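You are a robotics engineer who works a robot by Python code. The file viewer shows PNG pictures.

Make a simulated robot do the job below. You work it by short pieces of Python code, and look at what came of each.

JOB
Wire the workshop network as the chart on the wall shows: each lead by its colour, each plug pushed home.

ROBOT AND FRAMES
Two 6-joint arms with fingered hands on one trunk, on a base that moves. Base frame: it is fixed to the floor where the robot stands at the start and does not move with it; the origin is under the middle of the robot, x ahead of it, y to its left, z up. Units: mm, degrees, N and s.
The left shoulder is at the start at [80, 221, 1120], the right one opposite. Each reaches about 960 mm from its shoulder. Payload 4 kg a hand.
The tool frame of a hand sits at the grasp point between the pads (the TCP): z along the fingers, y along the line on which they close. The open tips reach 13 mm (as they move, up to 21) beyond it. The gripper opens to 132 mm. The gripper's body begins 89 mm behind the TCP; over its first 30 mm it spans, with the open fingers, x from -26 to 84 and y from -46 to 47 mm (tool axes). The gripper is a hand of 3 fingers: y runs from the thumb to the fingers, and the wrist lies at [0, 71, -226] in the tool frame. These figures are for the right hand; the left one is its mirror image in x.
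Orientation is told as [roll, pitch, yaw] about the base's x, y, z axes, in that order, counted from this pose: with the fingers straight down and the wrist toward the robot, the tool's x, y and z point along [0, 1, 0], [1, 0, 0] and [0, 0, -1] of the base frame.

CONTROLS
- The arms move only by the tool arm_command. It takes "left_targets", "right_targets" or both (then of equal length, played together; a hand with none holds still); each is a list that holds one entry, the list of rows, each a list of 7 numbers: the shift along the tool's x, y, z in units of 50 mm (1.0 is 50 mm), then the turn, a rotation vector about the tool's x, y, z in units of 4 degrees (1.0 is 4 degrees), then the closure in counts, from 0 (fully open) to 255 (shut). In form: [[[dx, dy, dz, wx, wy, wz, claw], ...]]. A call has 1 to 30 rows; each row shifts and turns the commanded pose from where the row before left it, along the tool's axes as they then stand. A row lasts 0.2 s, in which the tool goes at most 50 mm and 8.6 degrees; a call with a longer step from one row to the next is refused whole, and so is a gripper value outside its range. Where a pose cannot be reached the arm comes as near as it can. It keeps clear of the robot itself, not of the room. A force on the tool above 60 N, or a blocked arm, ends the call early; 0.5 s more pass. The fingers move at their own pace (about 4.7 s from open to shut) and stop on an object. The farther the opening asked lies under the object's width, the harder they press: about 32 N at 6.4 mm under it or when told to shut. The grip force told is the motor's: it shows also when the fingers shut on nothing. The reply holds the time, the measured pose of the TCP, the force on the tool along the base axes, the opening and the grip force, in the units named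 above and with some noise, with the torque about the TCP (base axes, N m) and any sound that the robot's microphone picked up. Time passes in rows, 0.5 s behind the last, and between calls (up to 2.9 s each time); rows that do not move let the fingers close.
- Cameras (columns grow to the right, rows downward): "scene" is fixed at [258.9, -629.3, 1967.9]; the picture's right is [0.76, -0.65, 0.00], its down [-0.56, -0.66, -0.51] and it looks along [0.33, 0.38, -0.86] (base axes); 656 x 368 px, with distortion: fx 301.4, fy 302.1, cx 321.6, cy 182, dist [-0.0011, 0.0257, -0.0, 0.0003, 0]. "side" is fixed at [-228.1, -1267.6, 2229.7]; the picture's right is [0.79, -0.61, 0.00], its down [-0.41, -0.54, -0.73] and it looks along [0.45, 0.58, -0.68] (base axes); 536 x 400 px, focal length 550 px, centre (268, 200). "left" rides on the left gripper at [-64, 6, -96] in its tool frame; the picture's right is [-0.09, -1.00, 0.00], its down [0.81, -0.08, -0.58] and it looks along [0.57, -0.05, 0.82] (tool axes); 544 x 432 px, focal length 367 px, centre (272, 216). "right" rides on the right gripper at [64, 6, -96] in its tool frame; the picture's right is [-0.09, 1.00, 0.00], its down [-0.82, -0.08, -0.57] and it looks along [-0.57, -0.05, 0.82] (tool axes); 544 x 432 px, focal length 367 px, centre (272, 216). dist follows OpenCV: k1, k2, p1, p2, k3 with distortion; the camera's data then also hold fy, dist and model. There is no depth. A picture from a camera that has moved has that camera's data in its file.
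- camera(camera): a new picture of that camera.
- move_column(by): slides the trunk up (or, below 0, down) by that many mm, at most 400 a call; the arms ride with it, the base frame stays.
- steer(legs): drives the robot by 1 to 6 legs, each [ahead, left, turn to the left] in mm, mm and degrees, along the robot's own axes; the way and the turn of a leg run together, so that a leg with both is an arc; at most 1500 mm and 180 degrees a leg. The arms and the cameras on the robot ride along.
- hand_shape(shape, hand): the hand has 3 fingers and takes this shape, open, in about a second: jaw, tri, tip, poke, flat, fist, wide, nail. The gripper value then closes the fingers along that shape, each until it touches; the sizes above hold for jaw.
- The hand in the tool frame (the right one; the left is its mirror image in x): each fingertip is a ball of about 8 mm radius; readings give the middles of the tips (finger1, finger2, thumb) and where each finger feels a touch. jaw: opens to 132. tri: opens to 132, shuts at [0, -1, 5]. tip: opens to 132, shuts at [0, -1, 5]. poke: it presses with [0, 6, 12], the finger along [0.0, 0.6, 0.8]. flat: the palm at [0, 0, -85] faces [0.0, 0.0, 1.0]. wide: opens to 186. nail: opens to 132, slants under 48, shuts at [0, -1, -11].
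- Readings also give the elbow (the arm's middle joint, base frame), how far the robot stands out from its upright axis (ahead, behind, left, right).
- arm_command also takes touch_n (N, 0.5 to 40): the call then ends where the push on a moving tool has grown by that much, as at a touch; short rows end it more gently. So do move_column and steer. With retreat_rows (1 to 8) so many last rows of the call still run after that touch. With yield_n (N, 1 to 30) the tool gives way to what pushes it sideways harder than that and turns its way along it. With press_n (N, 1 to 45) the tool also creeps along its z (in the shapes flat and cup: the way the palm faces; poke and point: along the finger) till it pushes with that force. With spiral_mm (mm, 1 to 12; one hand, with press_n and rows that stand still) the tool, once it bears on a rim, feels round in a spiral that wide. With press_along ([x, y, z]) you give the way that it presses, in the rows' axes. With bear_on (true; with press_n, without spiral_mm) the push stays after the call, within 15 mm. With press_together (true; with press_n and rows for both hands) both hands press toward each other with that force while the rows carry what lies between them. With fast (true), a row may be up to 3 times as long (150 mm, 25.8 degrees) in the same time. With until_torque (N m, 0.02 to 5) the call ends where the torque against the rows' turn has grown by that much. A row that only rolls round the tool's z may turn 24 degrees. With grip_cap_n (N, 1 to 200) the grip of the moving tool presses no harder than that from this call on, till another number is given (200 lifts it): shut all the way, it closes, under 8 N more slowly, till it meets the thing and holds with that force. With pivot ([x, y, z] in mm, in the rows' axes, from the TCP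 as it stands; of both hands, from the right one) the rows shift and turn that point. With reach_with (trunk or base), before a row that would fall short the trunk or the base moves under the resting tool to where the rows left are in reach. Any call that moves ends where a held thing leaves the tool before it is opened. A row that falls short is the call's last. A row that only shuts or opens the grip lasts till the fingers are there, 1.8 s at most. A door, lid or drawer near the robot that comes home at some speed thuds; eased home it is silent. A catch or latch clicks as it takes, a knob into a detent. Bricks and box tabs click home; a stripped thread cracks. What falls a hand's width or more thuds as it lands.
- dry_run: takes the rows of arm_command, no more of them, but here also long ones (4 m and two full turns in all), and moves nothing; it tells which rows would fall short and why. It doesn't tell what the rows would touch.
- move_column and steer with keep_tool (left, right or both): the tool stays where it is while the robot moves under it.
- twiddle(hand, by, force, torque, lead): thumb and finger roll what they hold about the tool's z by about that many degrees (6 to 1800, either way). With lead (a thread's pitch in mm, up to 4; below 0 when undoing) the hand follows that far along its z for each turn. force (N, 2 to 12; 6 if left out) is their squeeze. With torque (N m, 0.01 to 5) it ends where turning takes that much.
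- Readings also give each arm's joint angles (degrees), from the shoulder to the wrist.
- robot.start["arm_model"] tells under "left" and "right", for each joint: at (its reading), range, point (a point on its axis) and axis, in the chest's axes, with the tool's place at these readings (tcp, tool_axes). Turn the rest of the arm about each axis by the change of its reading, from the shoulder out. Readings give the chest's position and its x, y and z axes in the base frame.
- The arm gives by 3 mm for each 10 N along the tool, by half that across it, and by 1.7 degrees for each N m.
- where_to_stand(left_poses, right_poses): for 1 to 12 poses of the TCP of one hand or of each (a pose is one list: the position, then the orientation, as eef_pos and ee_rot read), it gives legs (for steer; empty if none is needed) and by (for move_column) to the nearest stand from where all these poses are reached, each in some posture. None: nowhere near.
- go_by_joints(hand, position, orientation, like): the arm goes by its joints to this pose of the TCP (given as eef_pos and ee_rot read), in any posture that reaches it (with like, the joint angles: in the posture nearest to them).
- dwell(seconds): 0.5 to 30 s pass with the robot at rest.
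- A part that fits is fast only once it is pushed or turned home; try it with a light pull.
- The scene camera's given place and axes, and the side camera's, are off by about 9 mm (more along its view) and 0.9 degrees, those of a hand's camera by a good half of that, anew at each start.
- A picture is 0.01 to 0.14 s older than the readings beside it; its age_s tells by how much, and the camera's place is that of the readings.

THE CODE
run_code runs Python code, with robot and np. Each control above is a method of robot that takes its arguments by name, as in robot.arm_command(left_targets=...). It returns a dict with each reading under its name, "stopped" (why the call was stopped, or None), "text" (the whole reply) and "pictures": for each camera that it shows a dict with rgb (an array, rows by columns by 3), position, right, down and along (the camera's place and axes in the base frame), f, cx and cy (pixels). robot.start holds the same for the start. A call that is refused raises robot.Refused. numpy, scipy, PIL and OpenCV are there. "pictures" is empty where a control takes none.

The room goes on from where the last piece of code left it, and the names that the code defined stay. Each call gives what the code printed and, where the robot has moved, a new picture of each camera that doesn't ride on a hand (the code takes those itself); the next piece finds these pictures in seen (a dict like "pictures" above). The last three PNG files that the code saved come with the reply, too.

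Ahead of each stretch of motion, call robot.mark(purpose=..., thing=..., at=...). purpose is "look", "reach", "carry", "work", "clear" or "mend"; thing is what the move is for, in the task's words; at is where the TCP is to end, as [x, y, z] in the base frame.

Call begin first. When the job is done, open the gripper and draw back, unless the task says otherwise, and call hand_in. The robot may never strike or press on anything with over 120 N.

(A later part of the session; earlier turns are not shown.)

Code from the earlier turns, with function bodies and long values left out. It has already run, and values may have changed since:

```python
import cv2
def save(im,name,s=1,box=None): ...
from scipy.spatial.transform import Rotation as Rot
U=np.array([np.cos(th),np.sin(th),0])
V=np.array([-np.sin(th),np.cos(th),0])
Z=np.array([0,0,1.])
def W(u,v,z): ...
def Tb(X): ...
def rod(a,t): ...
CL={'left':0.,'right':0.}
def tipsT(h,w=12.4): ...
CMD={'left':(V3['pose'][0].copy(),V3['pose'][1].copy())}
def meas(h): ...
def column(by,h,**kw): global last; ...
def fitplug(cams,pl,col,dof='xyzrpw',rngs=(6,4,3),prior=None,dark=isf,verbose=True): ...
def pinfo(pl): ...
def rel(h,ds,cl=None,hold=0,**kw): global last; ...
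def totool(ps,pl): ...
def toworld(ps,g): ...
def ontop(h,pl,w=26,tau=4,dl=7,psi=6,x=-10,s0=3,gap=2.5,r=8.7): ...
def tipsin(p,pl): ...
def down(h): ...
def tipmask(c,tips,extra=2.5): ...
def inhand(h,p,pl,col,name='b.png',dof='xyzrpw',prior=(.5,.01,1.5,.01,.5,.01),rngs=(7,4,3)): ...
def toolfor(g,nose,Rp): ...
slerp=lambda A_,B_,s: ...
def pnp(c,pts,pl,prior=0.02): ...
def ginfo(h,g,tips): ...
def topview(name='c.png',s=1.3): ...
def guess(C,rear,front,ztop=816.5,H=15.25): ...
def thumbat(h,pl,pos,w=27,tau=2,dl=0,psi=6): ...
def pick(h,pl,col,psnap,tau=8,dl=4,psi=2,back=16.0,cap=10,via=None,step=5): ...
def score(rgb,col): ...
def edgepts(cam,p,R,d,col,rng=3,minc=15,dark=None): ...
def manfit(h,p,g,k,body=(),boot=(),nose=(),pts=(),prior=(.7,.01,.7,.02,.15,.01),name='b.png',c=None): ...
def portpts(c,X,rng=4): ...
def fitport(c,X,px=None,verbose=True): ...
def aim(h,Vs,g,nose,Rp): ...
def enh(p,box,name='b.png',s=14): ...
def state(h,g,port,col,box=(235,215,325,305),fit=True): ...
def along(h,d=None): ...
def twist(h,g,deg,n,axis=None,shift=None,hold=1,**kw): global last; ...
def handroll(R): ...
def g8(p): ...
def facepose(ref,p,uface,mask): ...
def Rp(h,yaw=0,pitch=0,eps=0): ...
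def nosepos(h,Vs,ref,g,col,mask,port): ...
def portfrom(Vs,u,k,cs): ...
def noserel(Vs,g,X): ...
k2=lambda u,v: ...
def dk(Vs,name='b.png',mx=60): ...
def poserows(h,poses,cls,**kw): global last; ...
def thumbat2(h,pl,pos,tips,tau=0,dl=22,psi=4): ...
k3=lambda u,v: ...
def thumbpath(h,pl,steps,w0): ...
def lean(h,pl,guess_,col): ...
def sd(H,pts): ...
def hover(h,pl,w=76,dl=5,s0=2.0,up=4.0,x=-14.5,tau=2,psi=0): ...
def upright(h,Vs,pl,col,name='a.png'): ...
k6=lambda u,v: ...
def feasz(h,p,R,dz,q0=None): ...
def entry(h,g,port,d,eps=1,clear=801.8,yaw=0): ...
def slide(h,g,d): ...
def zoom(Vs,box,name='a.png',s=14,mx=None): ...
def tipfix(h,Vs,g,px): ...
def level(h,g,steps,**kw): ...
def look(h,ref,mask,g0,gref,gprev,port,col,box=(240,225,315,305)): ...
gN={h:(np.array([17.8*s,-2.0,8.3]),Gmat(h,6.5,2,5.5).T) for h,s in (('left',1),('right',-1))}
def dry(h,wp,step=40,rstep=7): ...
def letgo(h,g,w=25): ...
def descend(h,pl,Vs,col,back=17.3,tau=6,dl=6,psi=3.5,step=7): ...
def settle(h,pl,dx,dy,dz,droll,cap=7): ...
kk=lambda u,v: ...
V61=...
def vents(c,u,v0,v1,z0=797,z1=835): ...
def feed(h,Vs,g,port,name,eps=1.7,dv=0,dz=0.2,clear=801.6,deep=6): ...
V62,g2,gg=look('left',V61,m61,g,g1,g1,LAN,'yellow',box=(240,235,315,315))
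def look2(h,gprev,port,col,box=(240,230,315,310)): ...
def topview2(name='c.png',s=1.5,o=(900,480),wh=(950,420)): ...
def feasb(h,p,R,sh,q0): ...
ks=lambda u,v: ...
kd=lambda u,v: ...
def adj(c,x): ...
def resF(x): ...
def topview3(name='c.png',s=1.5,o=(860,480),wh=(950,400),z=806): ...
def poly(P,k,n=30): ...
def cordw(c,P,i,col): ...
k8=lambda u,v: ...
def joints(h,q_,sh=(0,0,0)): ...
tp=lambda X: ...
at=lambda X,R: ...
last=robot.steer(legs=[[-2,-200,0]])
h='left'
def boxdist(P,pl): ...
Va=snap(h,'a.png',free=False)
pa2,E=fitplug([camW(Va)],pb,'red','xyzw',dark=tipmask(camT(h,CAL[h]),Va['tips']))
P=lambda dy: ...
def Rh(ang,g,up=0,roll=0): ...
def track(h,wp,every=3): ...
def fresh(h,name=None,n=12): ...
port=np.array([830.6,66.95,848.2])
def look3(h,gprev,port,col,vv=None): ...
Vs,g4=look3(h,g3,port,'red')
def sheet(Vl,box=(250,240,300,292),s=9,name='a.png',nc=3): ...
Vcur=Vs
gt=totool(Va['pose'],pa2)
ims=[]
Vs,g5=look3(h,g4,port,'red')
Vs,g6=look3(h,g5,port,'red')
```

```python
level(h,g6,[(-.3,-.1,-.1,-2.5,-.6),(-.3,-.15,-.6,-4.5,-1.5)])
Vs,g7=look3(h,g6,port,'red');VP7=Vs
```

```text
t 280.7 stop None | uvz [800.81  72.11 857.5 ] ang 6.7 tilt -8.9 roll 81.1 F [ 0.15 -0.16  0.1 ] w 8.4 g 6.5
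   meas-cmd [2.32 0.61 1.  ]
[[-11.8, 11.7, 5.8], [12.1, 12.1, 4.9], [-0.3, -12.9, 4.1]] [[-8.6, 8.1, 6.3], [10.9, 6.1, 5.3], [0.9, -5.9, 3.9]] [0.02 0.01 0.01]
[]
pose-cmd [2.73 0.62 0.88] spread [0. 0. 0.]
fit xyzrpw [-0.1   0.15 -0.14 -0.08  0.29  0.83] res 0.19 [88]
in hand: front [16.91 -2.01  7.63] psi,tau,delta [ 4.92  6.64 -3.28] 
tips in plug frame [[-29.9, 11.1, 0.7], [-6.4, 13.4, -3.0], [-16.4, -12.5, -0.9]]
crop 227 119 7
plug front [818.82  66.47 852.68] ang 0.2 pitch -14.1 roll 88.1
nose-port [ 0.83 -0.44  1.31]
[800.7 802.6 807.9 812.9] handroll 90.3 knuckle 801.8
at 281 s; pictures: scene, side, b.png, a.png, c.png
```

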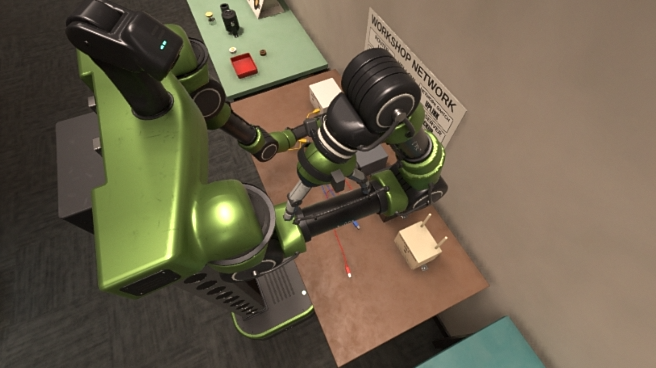

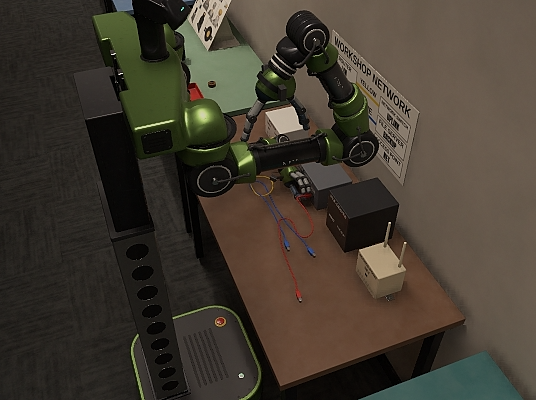

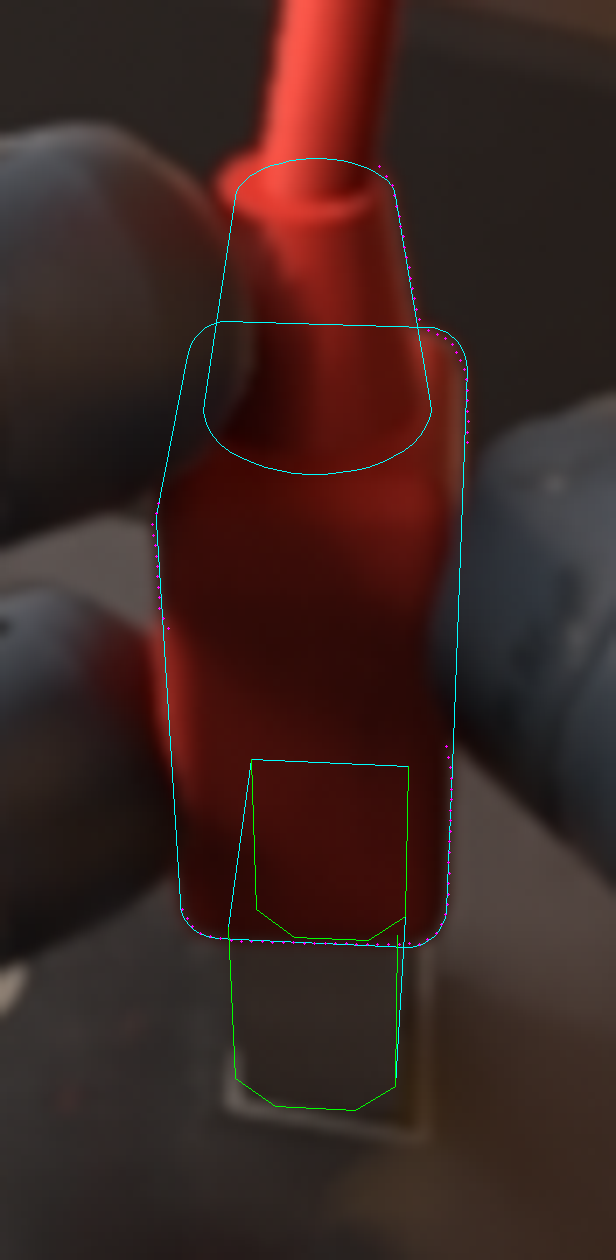

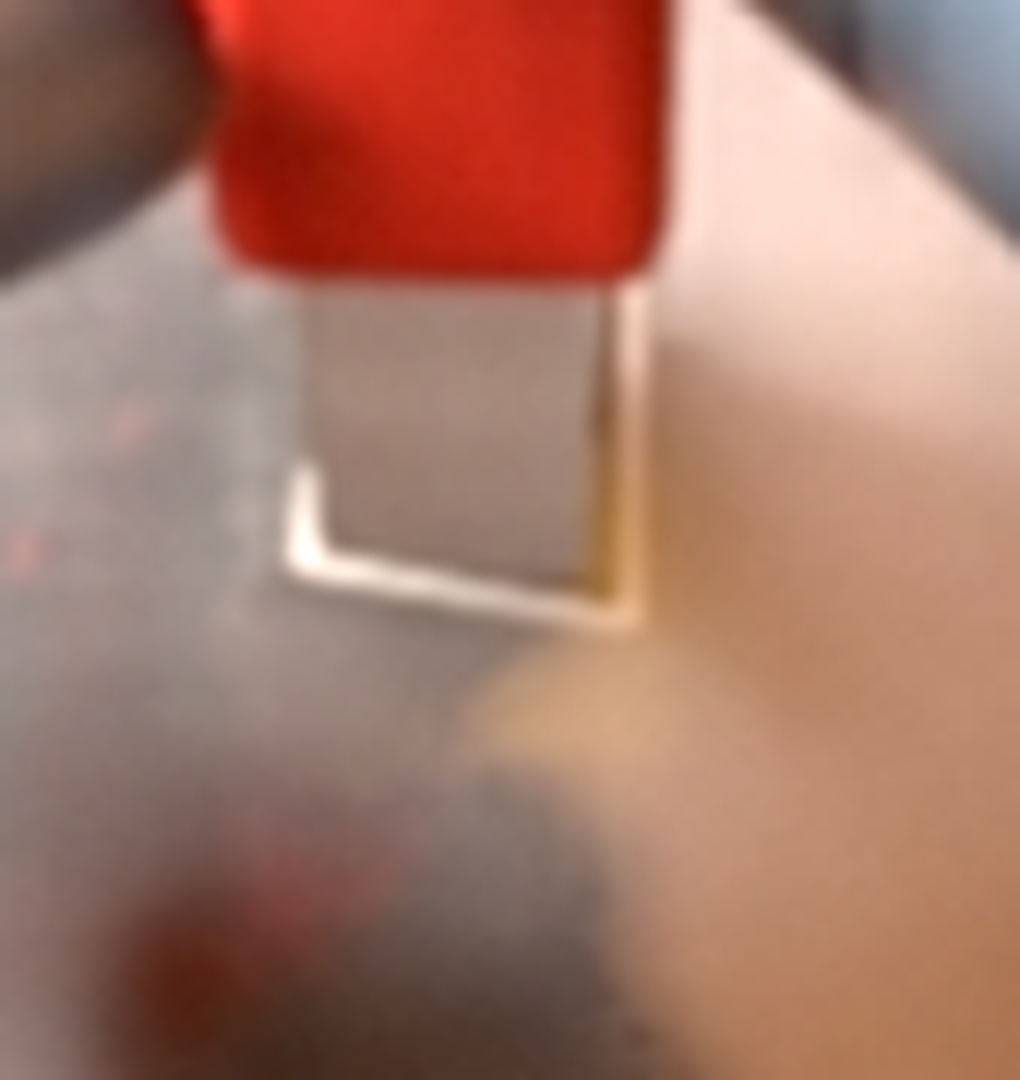

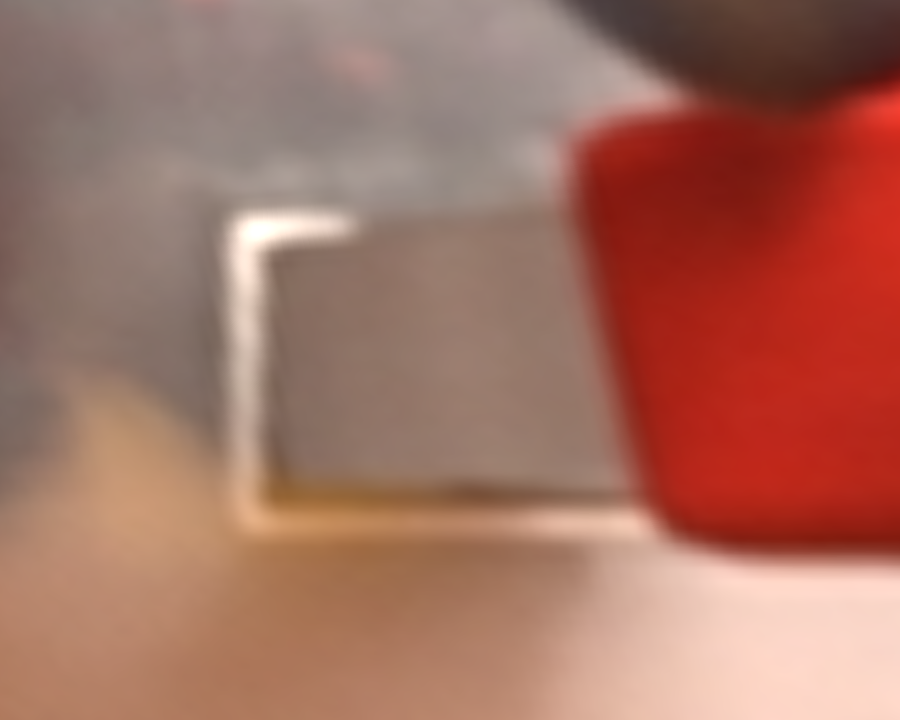

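```python
ims=[]
for nm in ('V13','V14','V15','V16','V25','V26','V29','V32','V34','V36','V38','V41','V45','V58','V61'):
    Vx=globals()[nm];im=Vx['rgb'][120:310,215:335].astype(np.float32);im=(im/255)**.8*255
    im=np.ascontiguousarray(cv2.resize(im,None,fx=2.6,fy=2.6,interpolation=cv2.INTER_CUBIC).clip(0,255).astype(np.uint8));cv2.putText(im,nm,(5,20),0,.7,(255,255,255),2);ims.append(im)
save(np.vstack([np.hstack(ims[i:i+5]) for i in (0,5,10)]),'a.png')
```

```text
at 281 s; pictures: a.png
```

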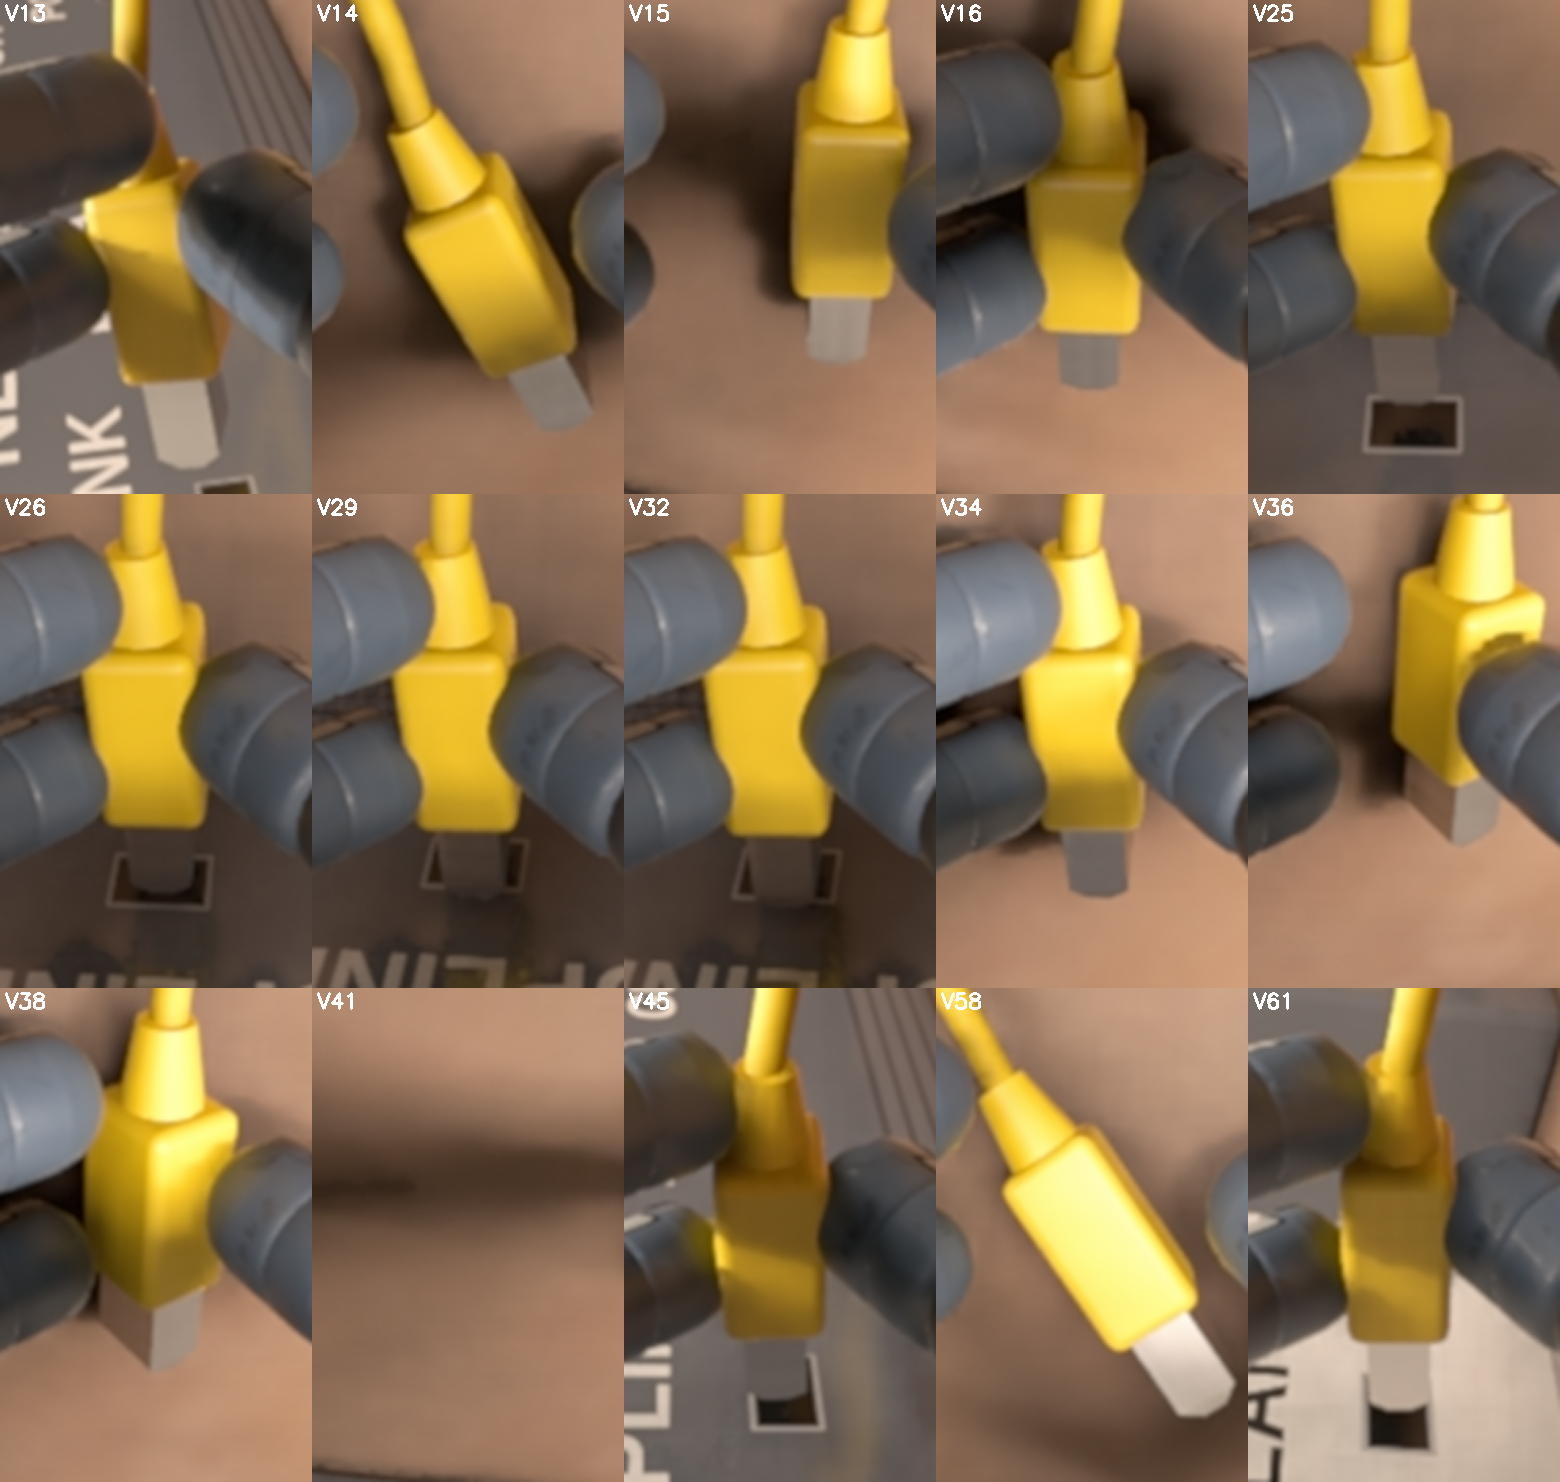

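```python
def lev2(h,g,steps,**kw):
    "as level, but the roll is about the plug's own axis; optional 6th: yaw"
    p0,Ra=CMD[h];piv=p0+Ra@(g[0]+11*g[1][:,0]);ax=Ra@g[1][:,0];L=[]
    for st in steps:
        a,s,z,dp,dr=st[:5];yw=st[5] if len(st)>5 else 0
        dR=rod(Z,np.radians(yw))@rod(V,np.radians(-dp))@rod(ax,np.radians(dr));L.append((piv+dR@(p0-piv)+W(a,s,z),dR@Ra))
    if kw.pop('dry',False): return L
    poserows(h,L,kw.pop('cl',CL[h]),**kw);print(last[h+'_fingertips'],last.get(h+'_touch'),Tb(last[h+'_wrist_torque']))
    print([l for l in last['text'].split('\n') if not l.startswith(('left','right','time','trunk','robot x','stands','chest'))])
robot.mark(purpose='mend',thing='red plug wedged in the mouth of POE',at=[float(x) for x in CMD[h][0]+2*U])
lev2(h,g7,[(1.4,0,.2,1,.8),(2.0,0,.4,2.5,3),(2.3,0,.5,4,6),(2.5,0,.5,5.3,9),(2.6,0,.5,6.3,12)],touch_n=9,grip_cap_n=5)
Vs,g8=look3(h,g7,port,'red');VP8=Vs
```

```text
t 282.4 stop None | uvz [800.52  70.25 856.9 ] ang 5.4 tilt -1.6 roll 79.0 F [-3.74 -0.04 -0.2 ] w 8.1 g 5.0
   meas-cmd [-0.24  0.05  1.23]
[[-11.8, 11.7, 5.8], [12.1, 12.1, 4.9], [-0.3, -12.9, 4.1]] [[-8.8, 6.8, 5.5], [10.3, 4.6, 4.7], [1.4, -6.8, 3.8]] [ 0.01  0.   -0.01]
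[]
pose-cmd [0.03 1.19 0.52] spread [0. 0. 0.]
fit xyzrpw [-0.72 -0.12 -0.14 -5.76  0.79 -1.43] res 0.18 [87]
in hand: front [16.18 -2.38  7.22] psi,tau,delta [6.95 5.25 2.4 ] 
tips in plug frame [[-29.4, 10.6, 1.7], [-6.0, 13.9, -1.3], [-15.4, -12.3, -2.0]]
crop 228 117 7
plug front [817.69  67.47 851.3 ] ang 1.4 pitch -9.3 roll 81.7
nose-port [-0.09  0.82  0.99]
[808.5 817.2] handroll 79.1 knuckle 808.5
at 282 s; pictures: scene, side, b.png, a.png, c.png
```

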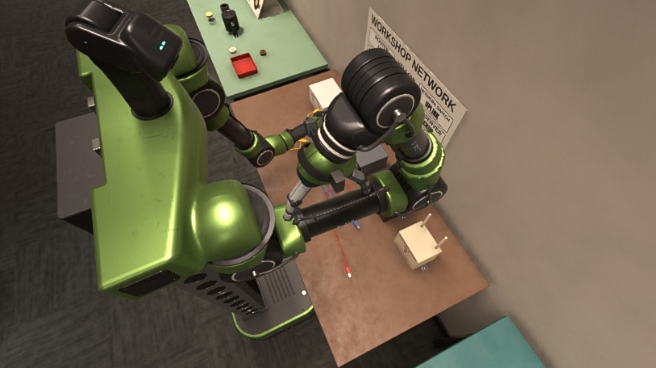

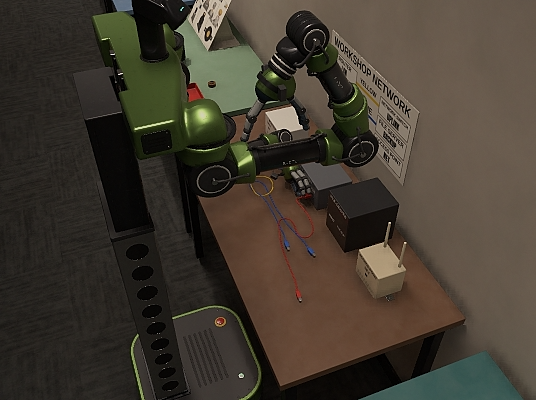

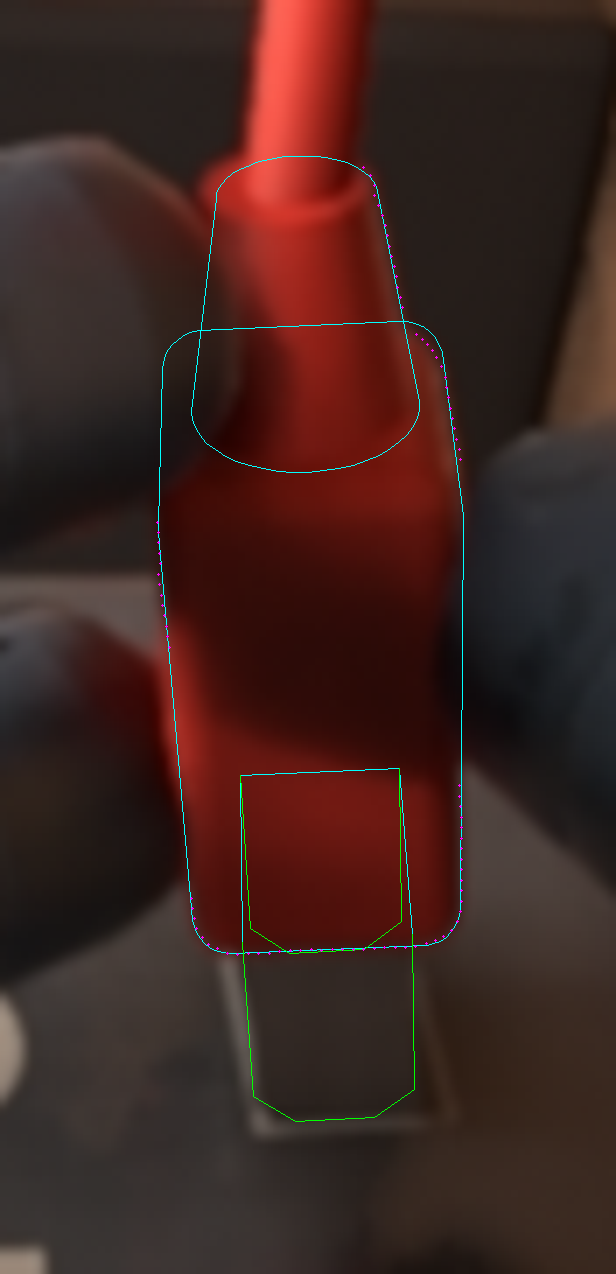

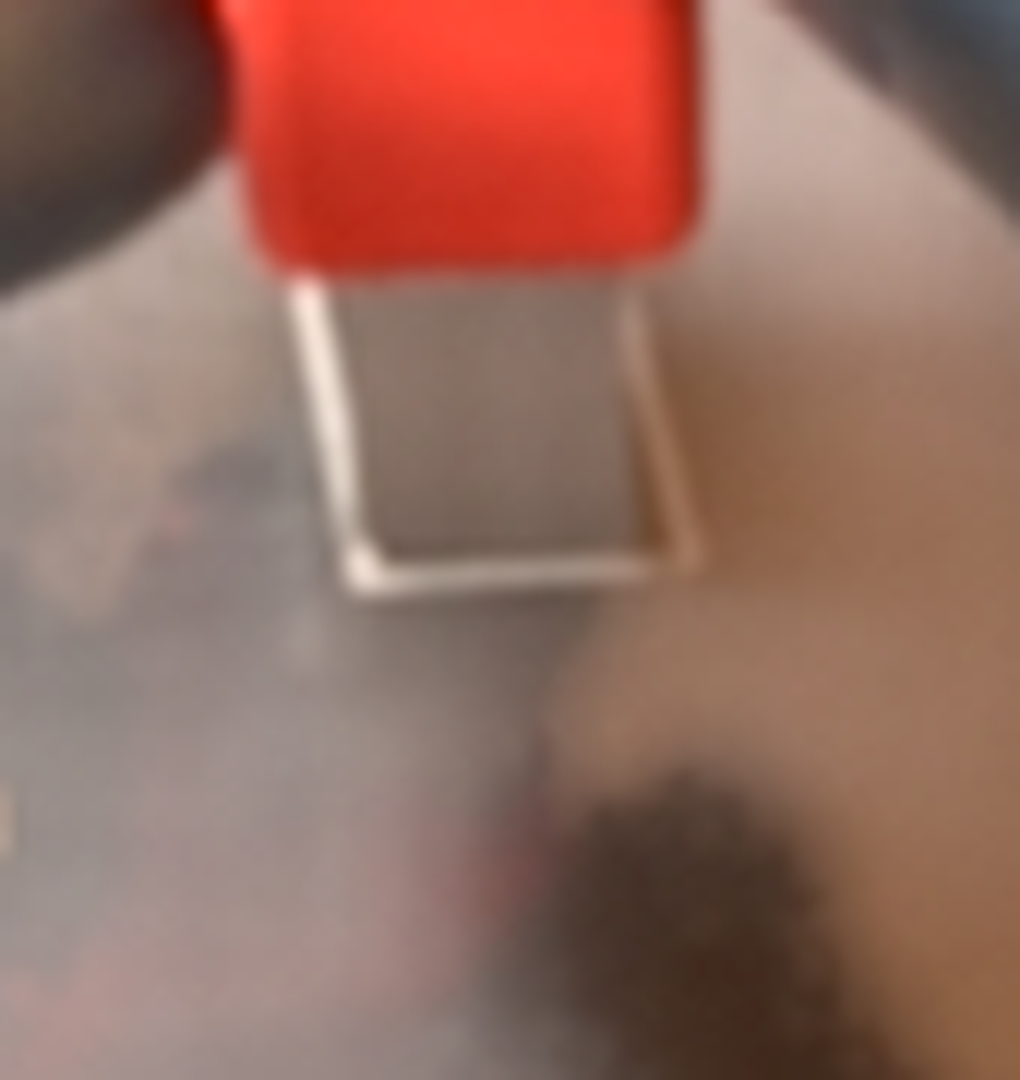

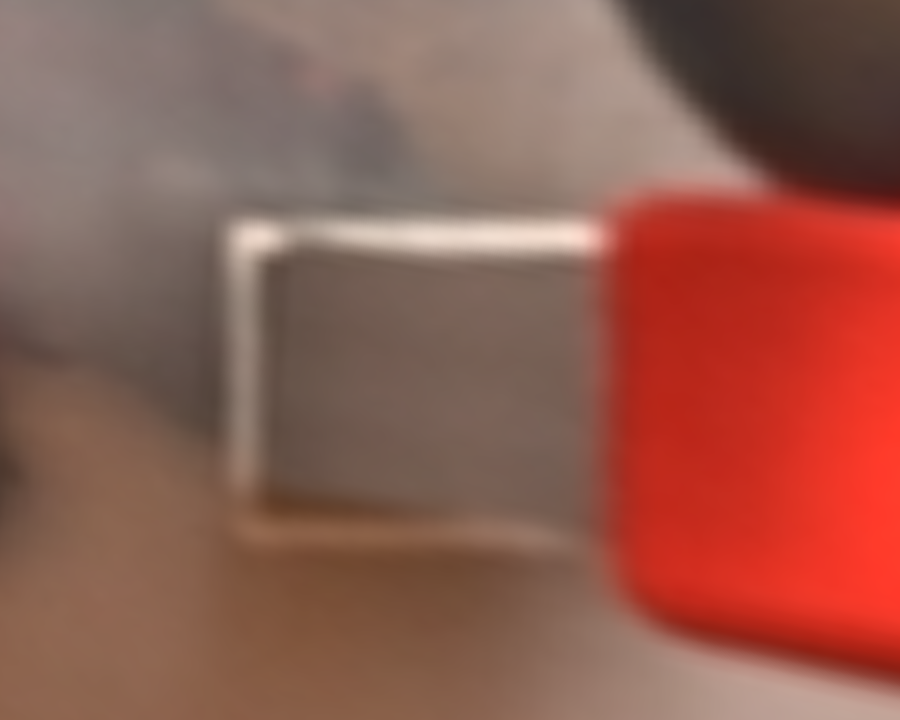

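```python
robot.mark(purpose='work',thing='red plug into switch POE',at=[float(x) for x in CMD[h][0]+12*U])
lev2(h,g8,[(0,0,-.1,0,-3.2),(0.2,0,-.3,-.7,-6.4),(.6,0,-.4,-1.5,-9.4),(1.2,0,-.45,-1.5,-9.4)],touch_n=6,grip_cap_n=6)
Vs,g9=look3(h,g8,port,'red');VP9=Vs
```

```text
t 283.8 stop None | uvz [800.98  70.07 856.8 ] ang 6.6 tilt -3.9 roll 85.7 F [-5.99 -0.9   0.4 ] w 9.1 g 6.6
   meas-cmd [-1.34 -0.31  1.94]
[[-12.6, 12.8, 5.1], [12.1, 12.1, 4.9], [-0.3, -11.8, 4.1]] [[-7.4, 8.0, 5.4], [11.5, 6.5, 4.8], [1.0, -6.8, 4.5]] [0.02 0.01 0.02]
[]
pose-cmd [-1.45  0.81  1.4 ] spread [0. 0. 0.]
fit xyzrpw [-0.08  0.29 -0.05  4.18  0.16 -0.71] res 0.14 [87]
in hand: front [16.13 -2.24  7.12] psi,tau,delta [ 7.26  5.61 -1.79] 
tips in plug frame [[-30.5, 11.2, 0.3], [-6.0, 13.6, -2.3], [-15.3, -11.7, -1.1]]
crop 225 117 7
plug front [817.39  67.13 852.16] ang 1.4 pitch -11.5 roll 86.7
nose-port [-0.48  0.48  1.37]
[804.1 807.  812.1 822.7] handroll 88.1 knuckle 801.4
at 284 s; pictures: scene, side, b.png, a.png, c.png
```

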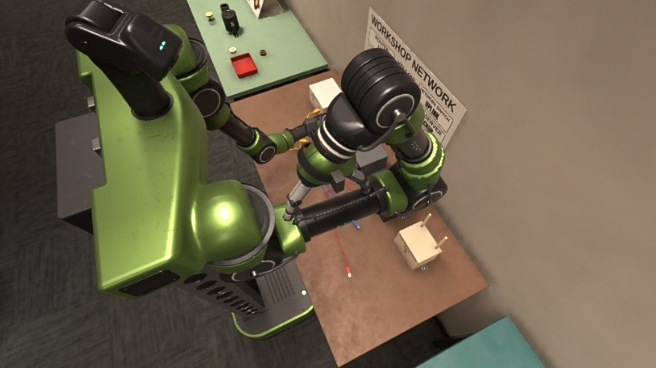

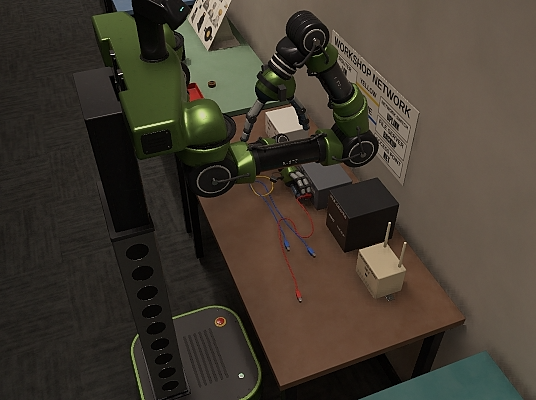

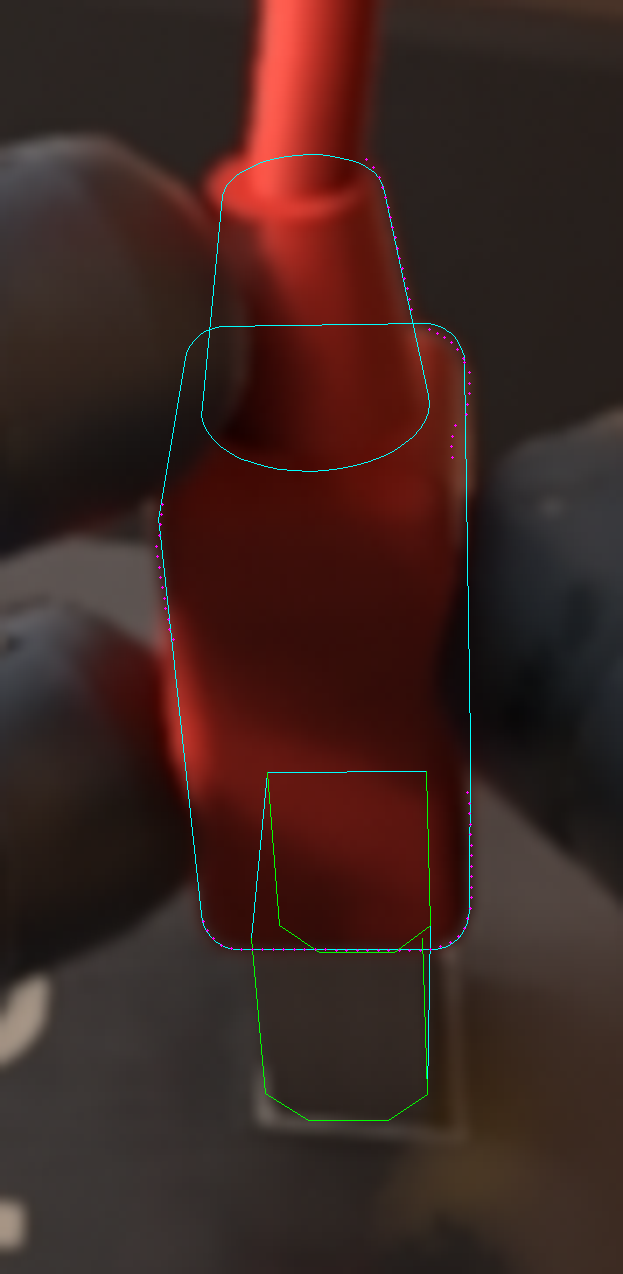

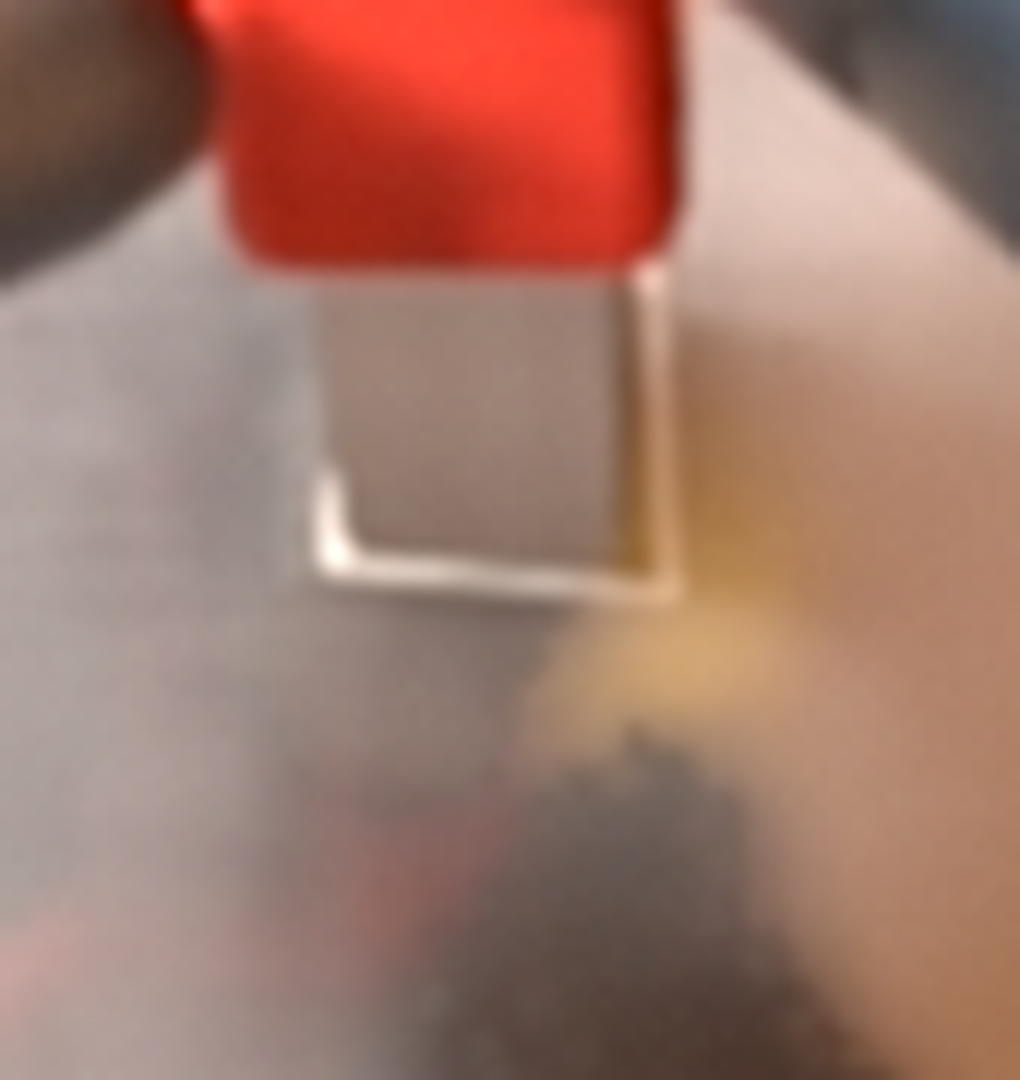

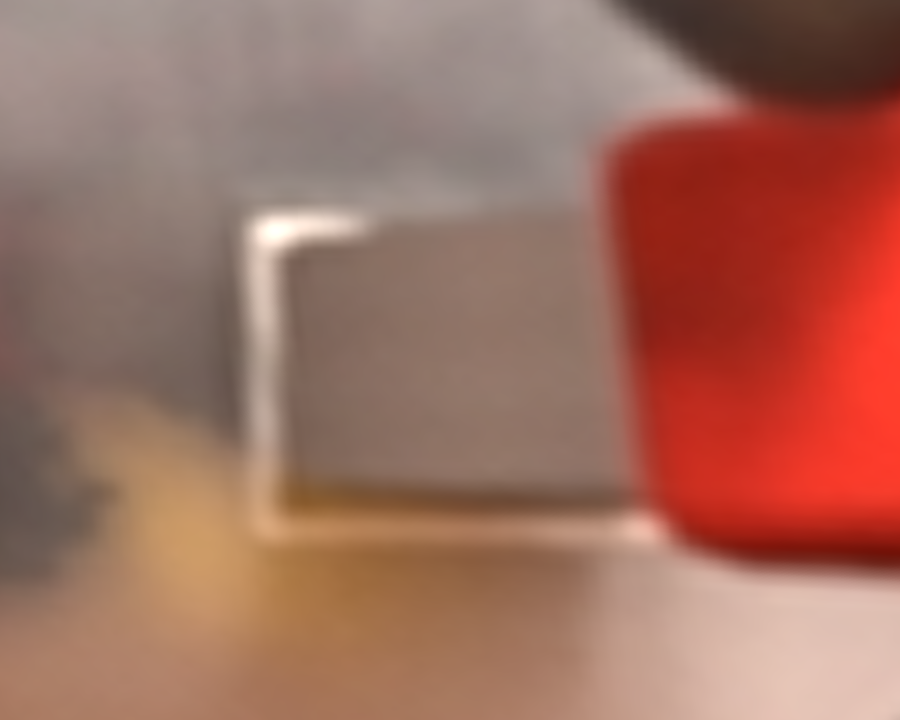

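```python
robot.mark(purpose='mend',thing='red plug caught on the rim of POE',at=[float(x) for x in CMD[h][0]-3*U])
lev2(h,g9,[(-3,0,0,0,0),(-5,0,-.9,-2.5,-.3)])
Vs,g10=look3(h,g9,port,'red');VP10=Vs
```

```text
t 284.8 stop None | uvz [799.1   71.19 856.3 ] ang 6.6 tilt -6.2 roll 83.6 F [-0.48 -0.87 -1.5 ] w 7.5 g 5.2
   meas-cmd [ 2.43 -0.13  1.7 ]
[[-11.9, 12.6, 5.5], [12.1, 12.1, 4.9], [0.1, -13.2, 3.6]] [[-8.8, 6.4, 6.6], [11.3, 6.1, 5.4], [0.8, -5.8, 5.4]] [-0.01 -0.   -0.01]
[]
pose-cmd [3.25 0.04 1.68] spread [0. 0. 0.]
fit xyzrpw [ 0.28 -0.13  0.09  0.1   1.11  0.41] res 0.12 [93]
in hand: front [16.41 -2.31  6.98] psi,tau,delta [ 6.83  4.52 -2.02] 
tips in plug frame [[-29.9, 11.4, 0.2], [-6.2, 13.7, -2.2], [-15.1, -12.9, -1.7]]
crop 226 117 7
plug front [817.48  66.54 851.98] ang 2.6 pitch -13.4 roll 86.7
nose-port [-0.48  0.15  0.78]
[802.7 808.4 813.2] handroll 88.3 knuckle 802.0
at 285 s; pictures: scene, side, b.png, a.png, c.png
```

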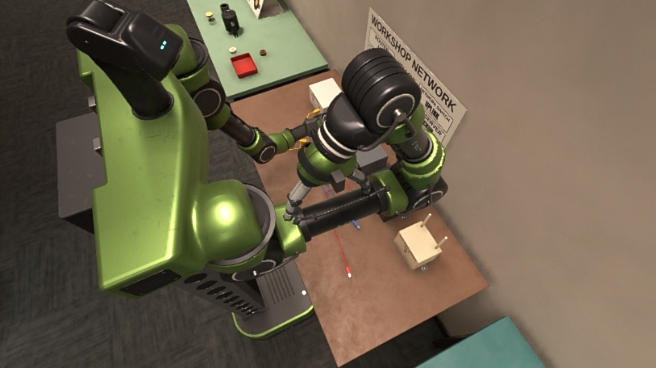

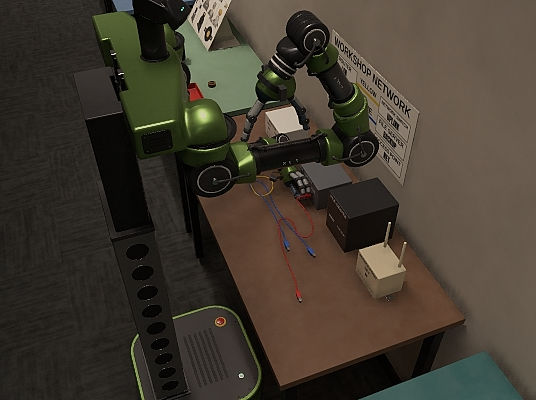

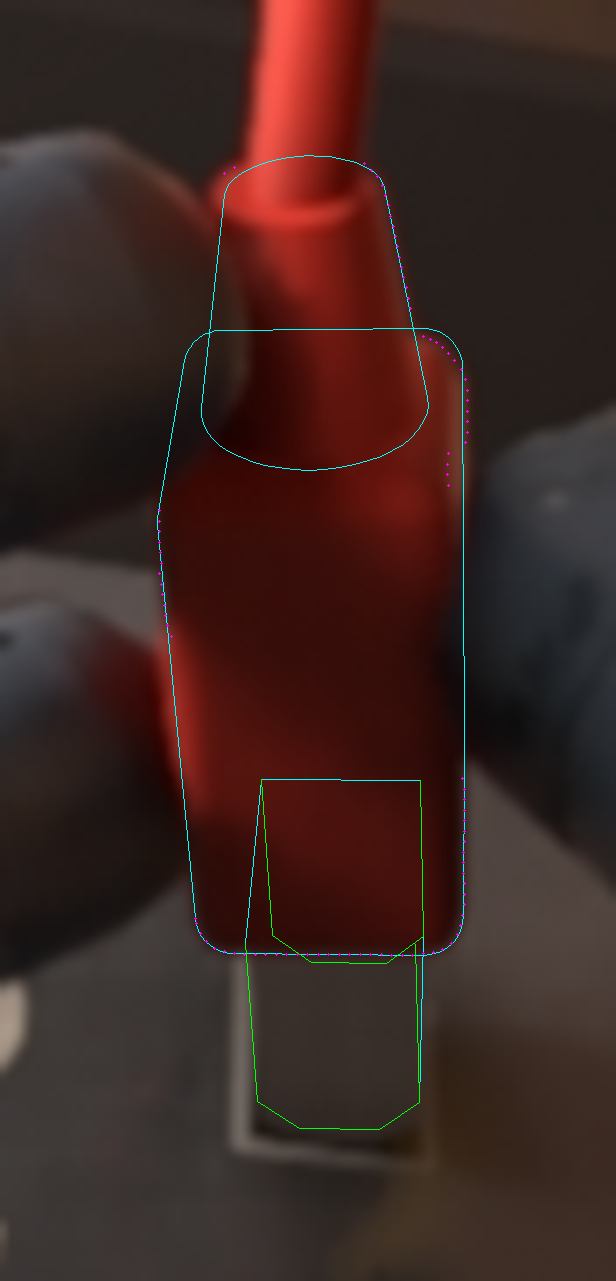

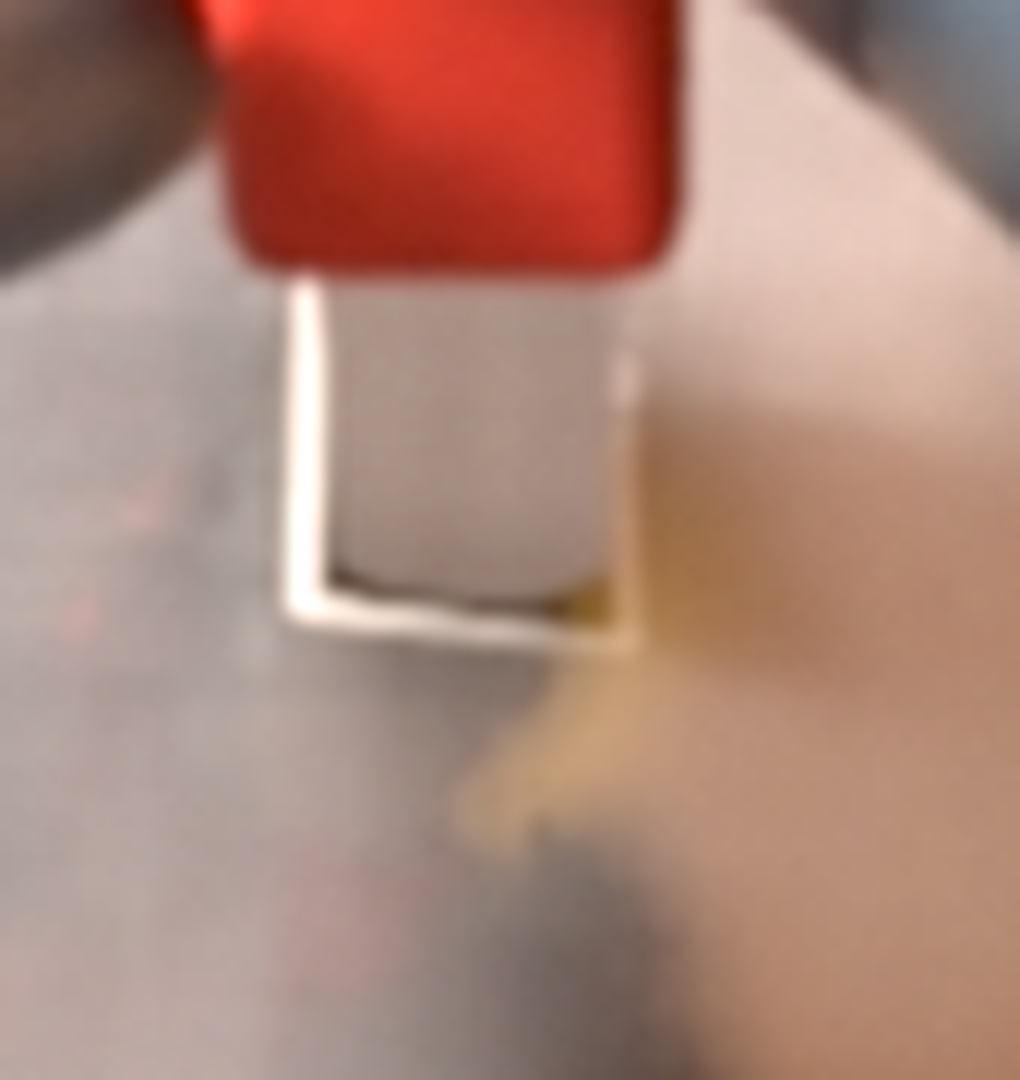

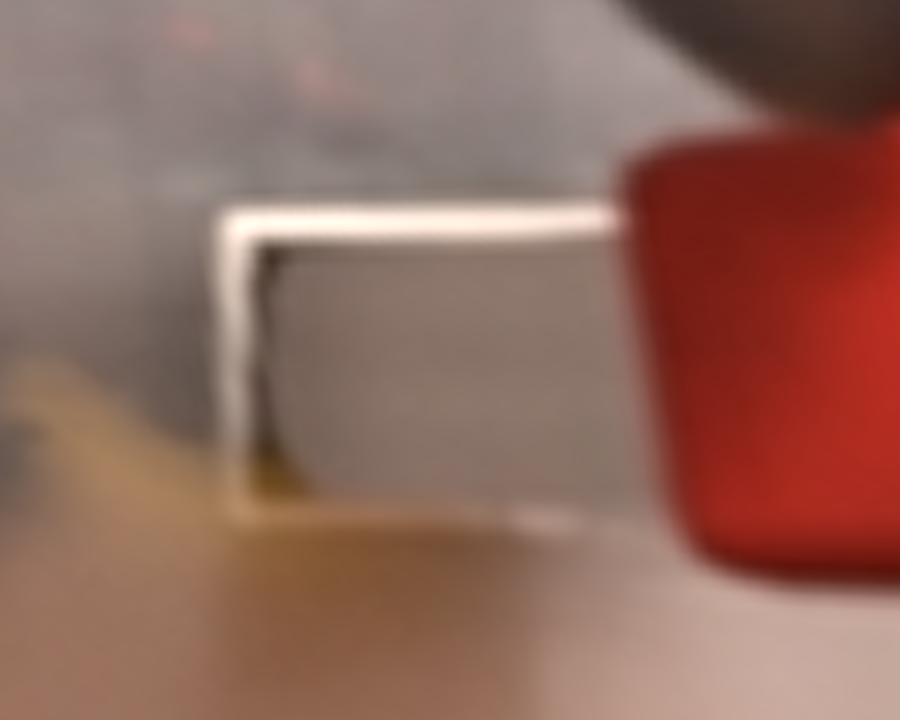

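```python
robot.mark(purpose='work',thing='red plug into switch POE',at=[float(x) for x in CMD[h][0]+14*U])
lev2(h,g10,[(0.3,-.15,0,-1.6,-2.1)]+[(0.3+1.15*i,-.15,0,-1.6,-2.1) for i in range(1,6)],touch_n=5,grip_cap_n=6)
Vs,g11=look3(h,g10,port,'red');VP11=Vs
```

```text
t 286.9 stop stopped in row 6 (left hand): the force on the tool changed by as much as was asked; the commanded pose now lies on the row's line, as far along as the tool got | uvz [801.71  68.62 858.3 ] ang 7.0 tilt -7.8 roll 82.2 F [-2.53  0.1  -0.1 ] w 9.4 g 6.1
   meas-cmd [-2.66 -1.1   2.01]
[[-11.9, 12.6, 5.5], [12.1, 12.1, 4.9], [0.1, -13.2, 3.6]] [[-7.8, 6.9, 5.1], [10.7, 6.9, 5.0], [1.5, -5.5, 4.6]] [-0.03 -0.02 -0.01]
["stopped in row 6 (left hand): the force on the tool changed by as much as was asked; the commanded pose now lies on the row's line, as far along as the tool got"]
pose-cmd [-0.68  1.63 -1.15] spread [0. 0. 0.]
fit xyzrpw [ 0.01 -0.14 -0.03  0.64  1.93  0.36] res 0.18 [97]
in hand: front [16.45 -2.35  6.52] psi,tau,delta [ 6.42  2.68 -2.88] 
tips in plug frame [[-29.9, 11.6, -0.4], [-6.0, 13.8, -2.1], [-15.1, -12.8, -1.6]]
crop 227 116 7
plug front [816.99  67.34 851.38] ang 4.6 pitch -14.5 roll 87.3
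nose-port [-1.07  1.39 -0.08]
[805.5 810.5] handroll 89.9 knuckle 800.7
at 287 s; pictures: scene, side, b.png, a.png, c.png
```

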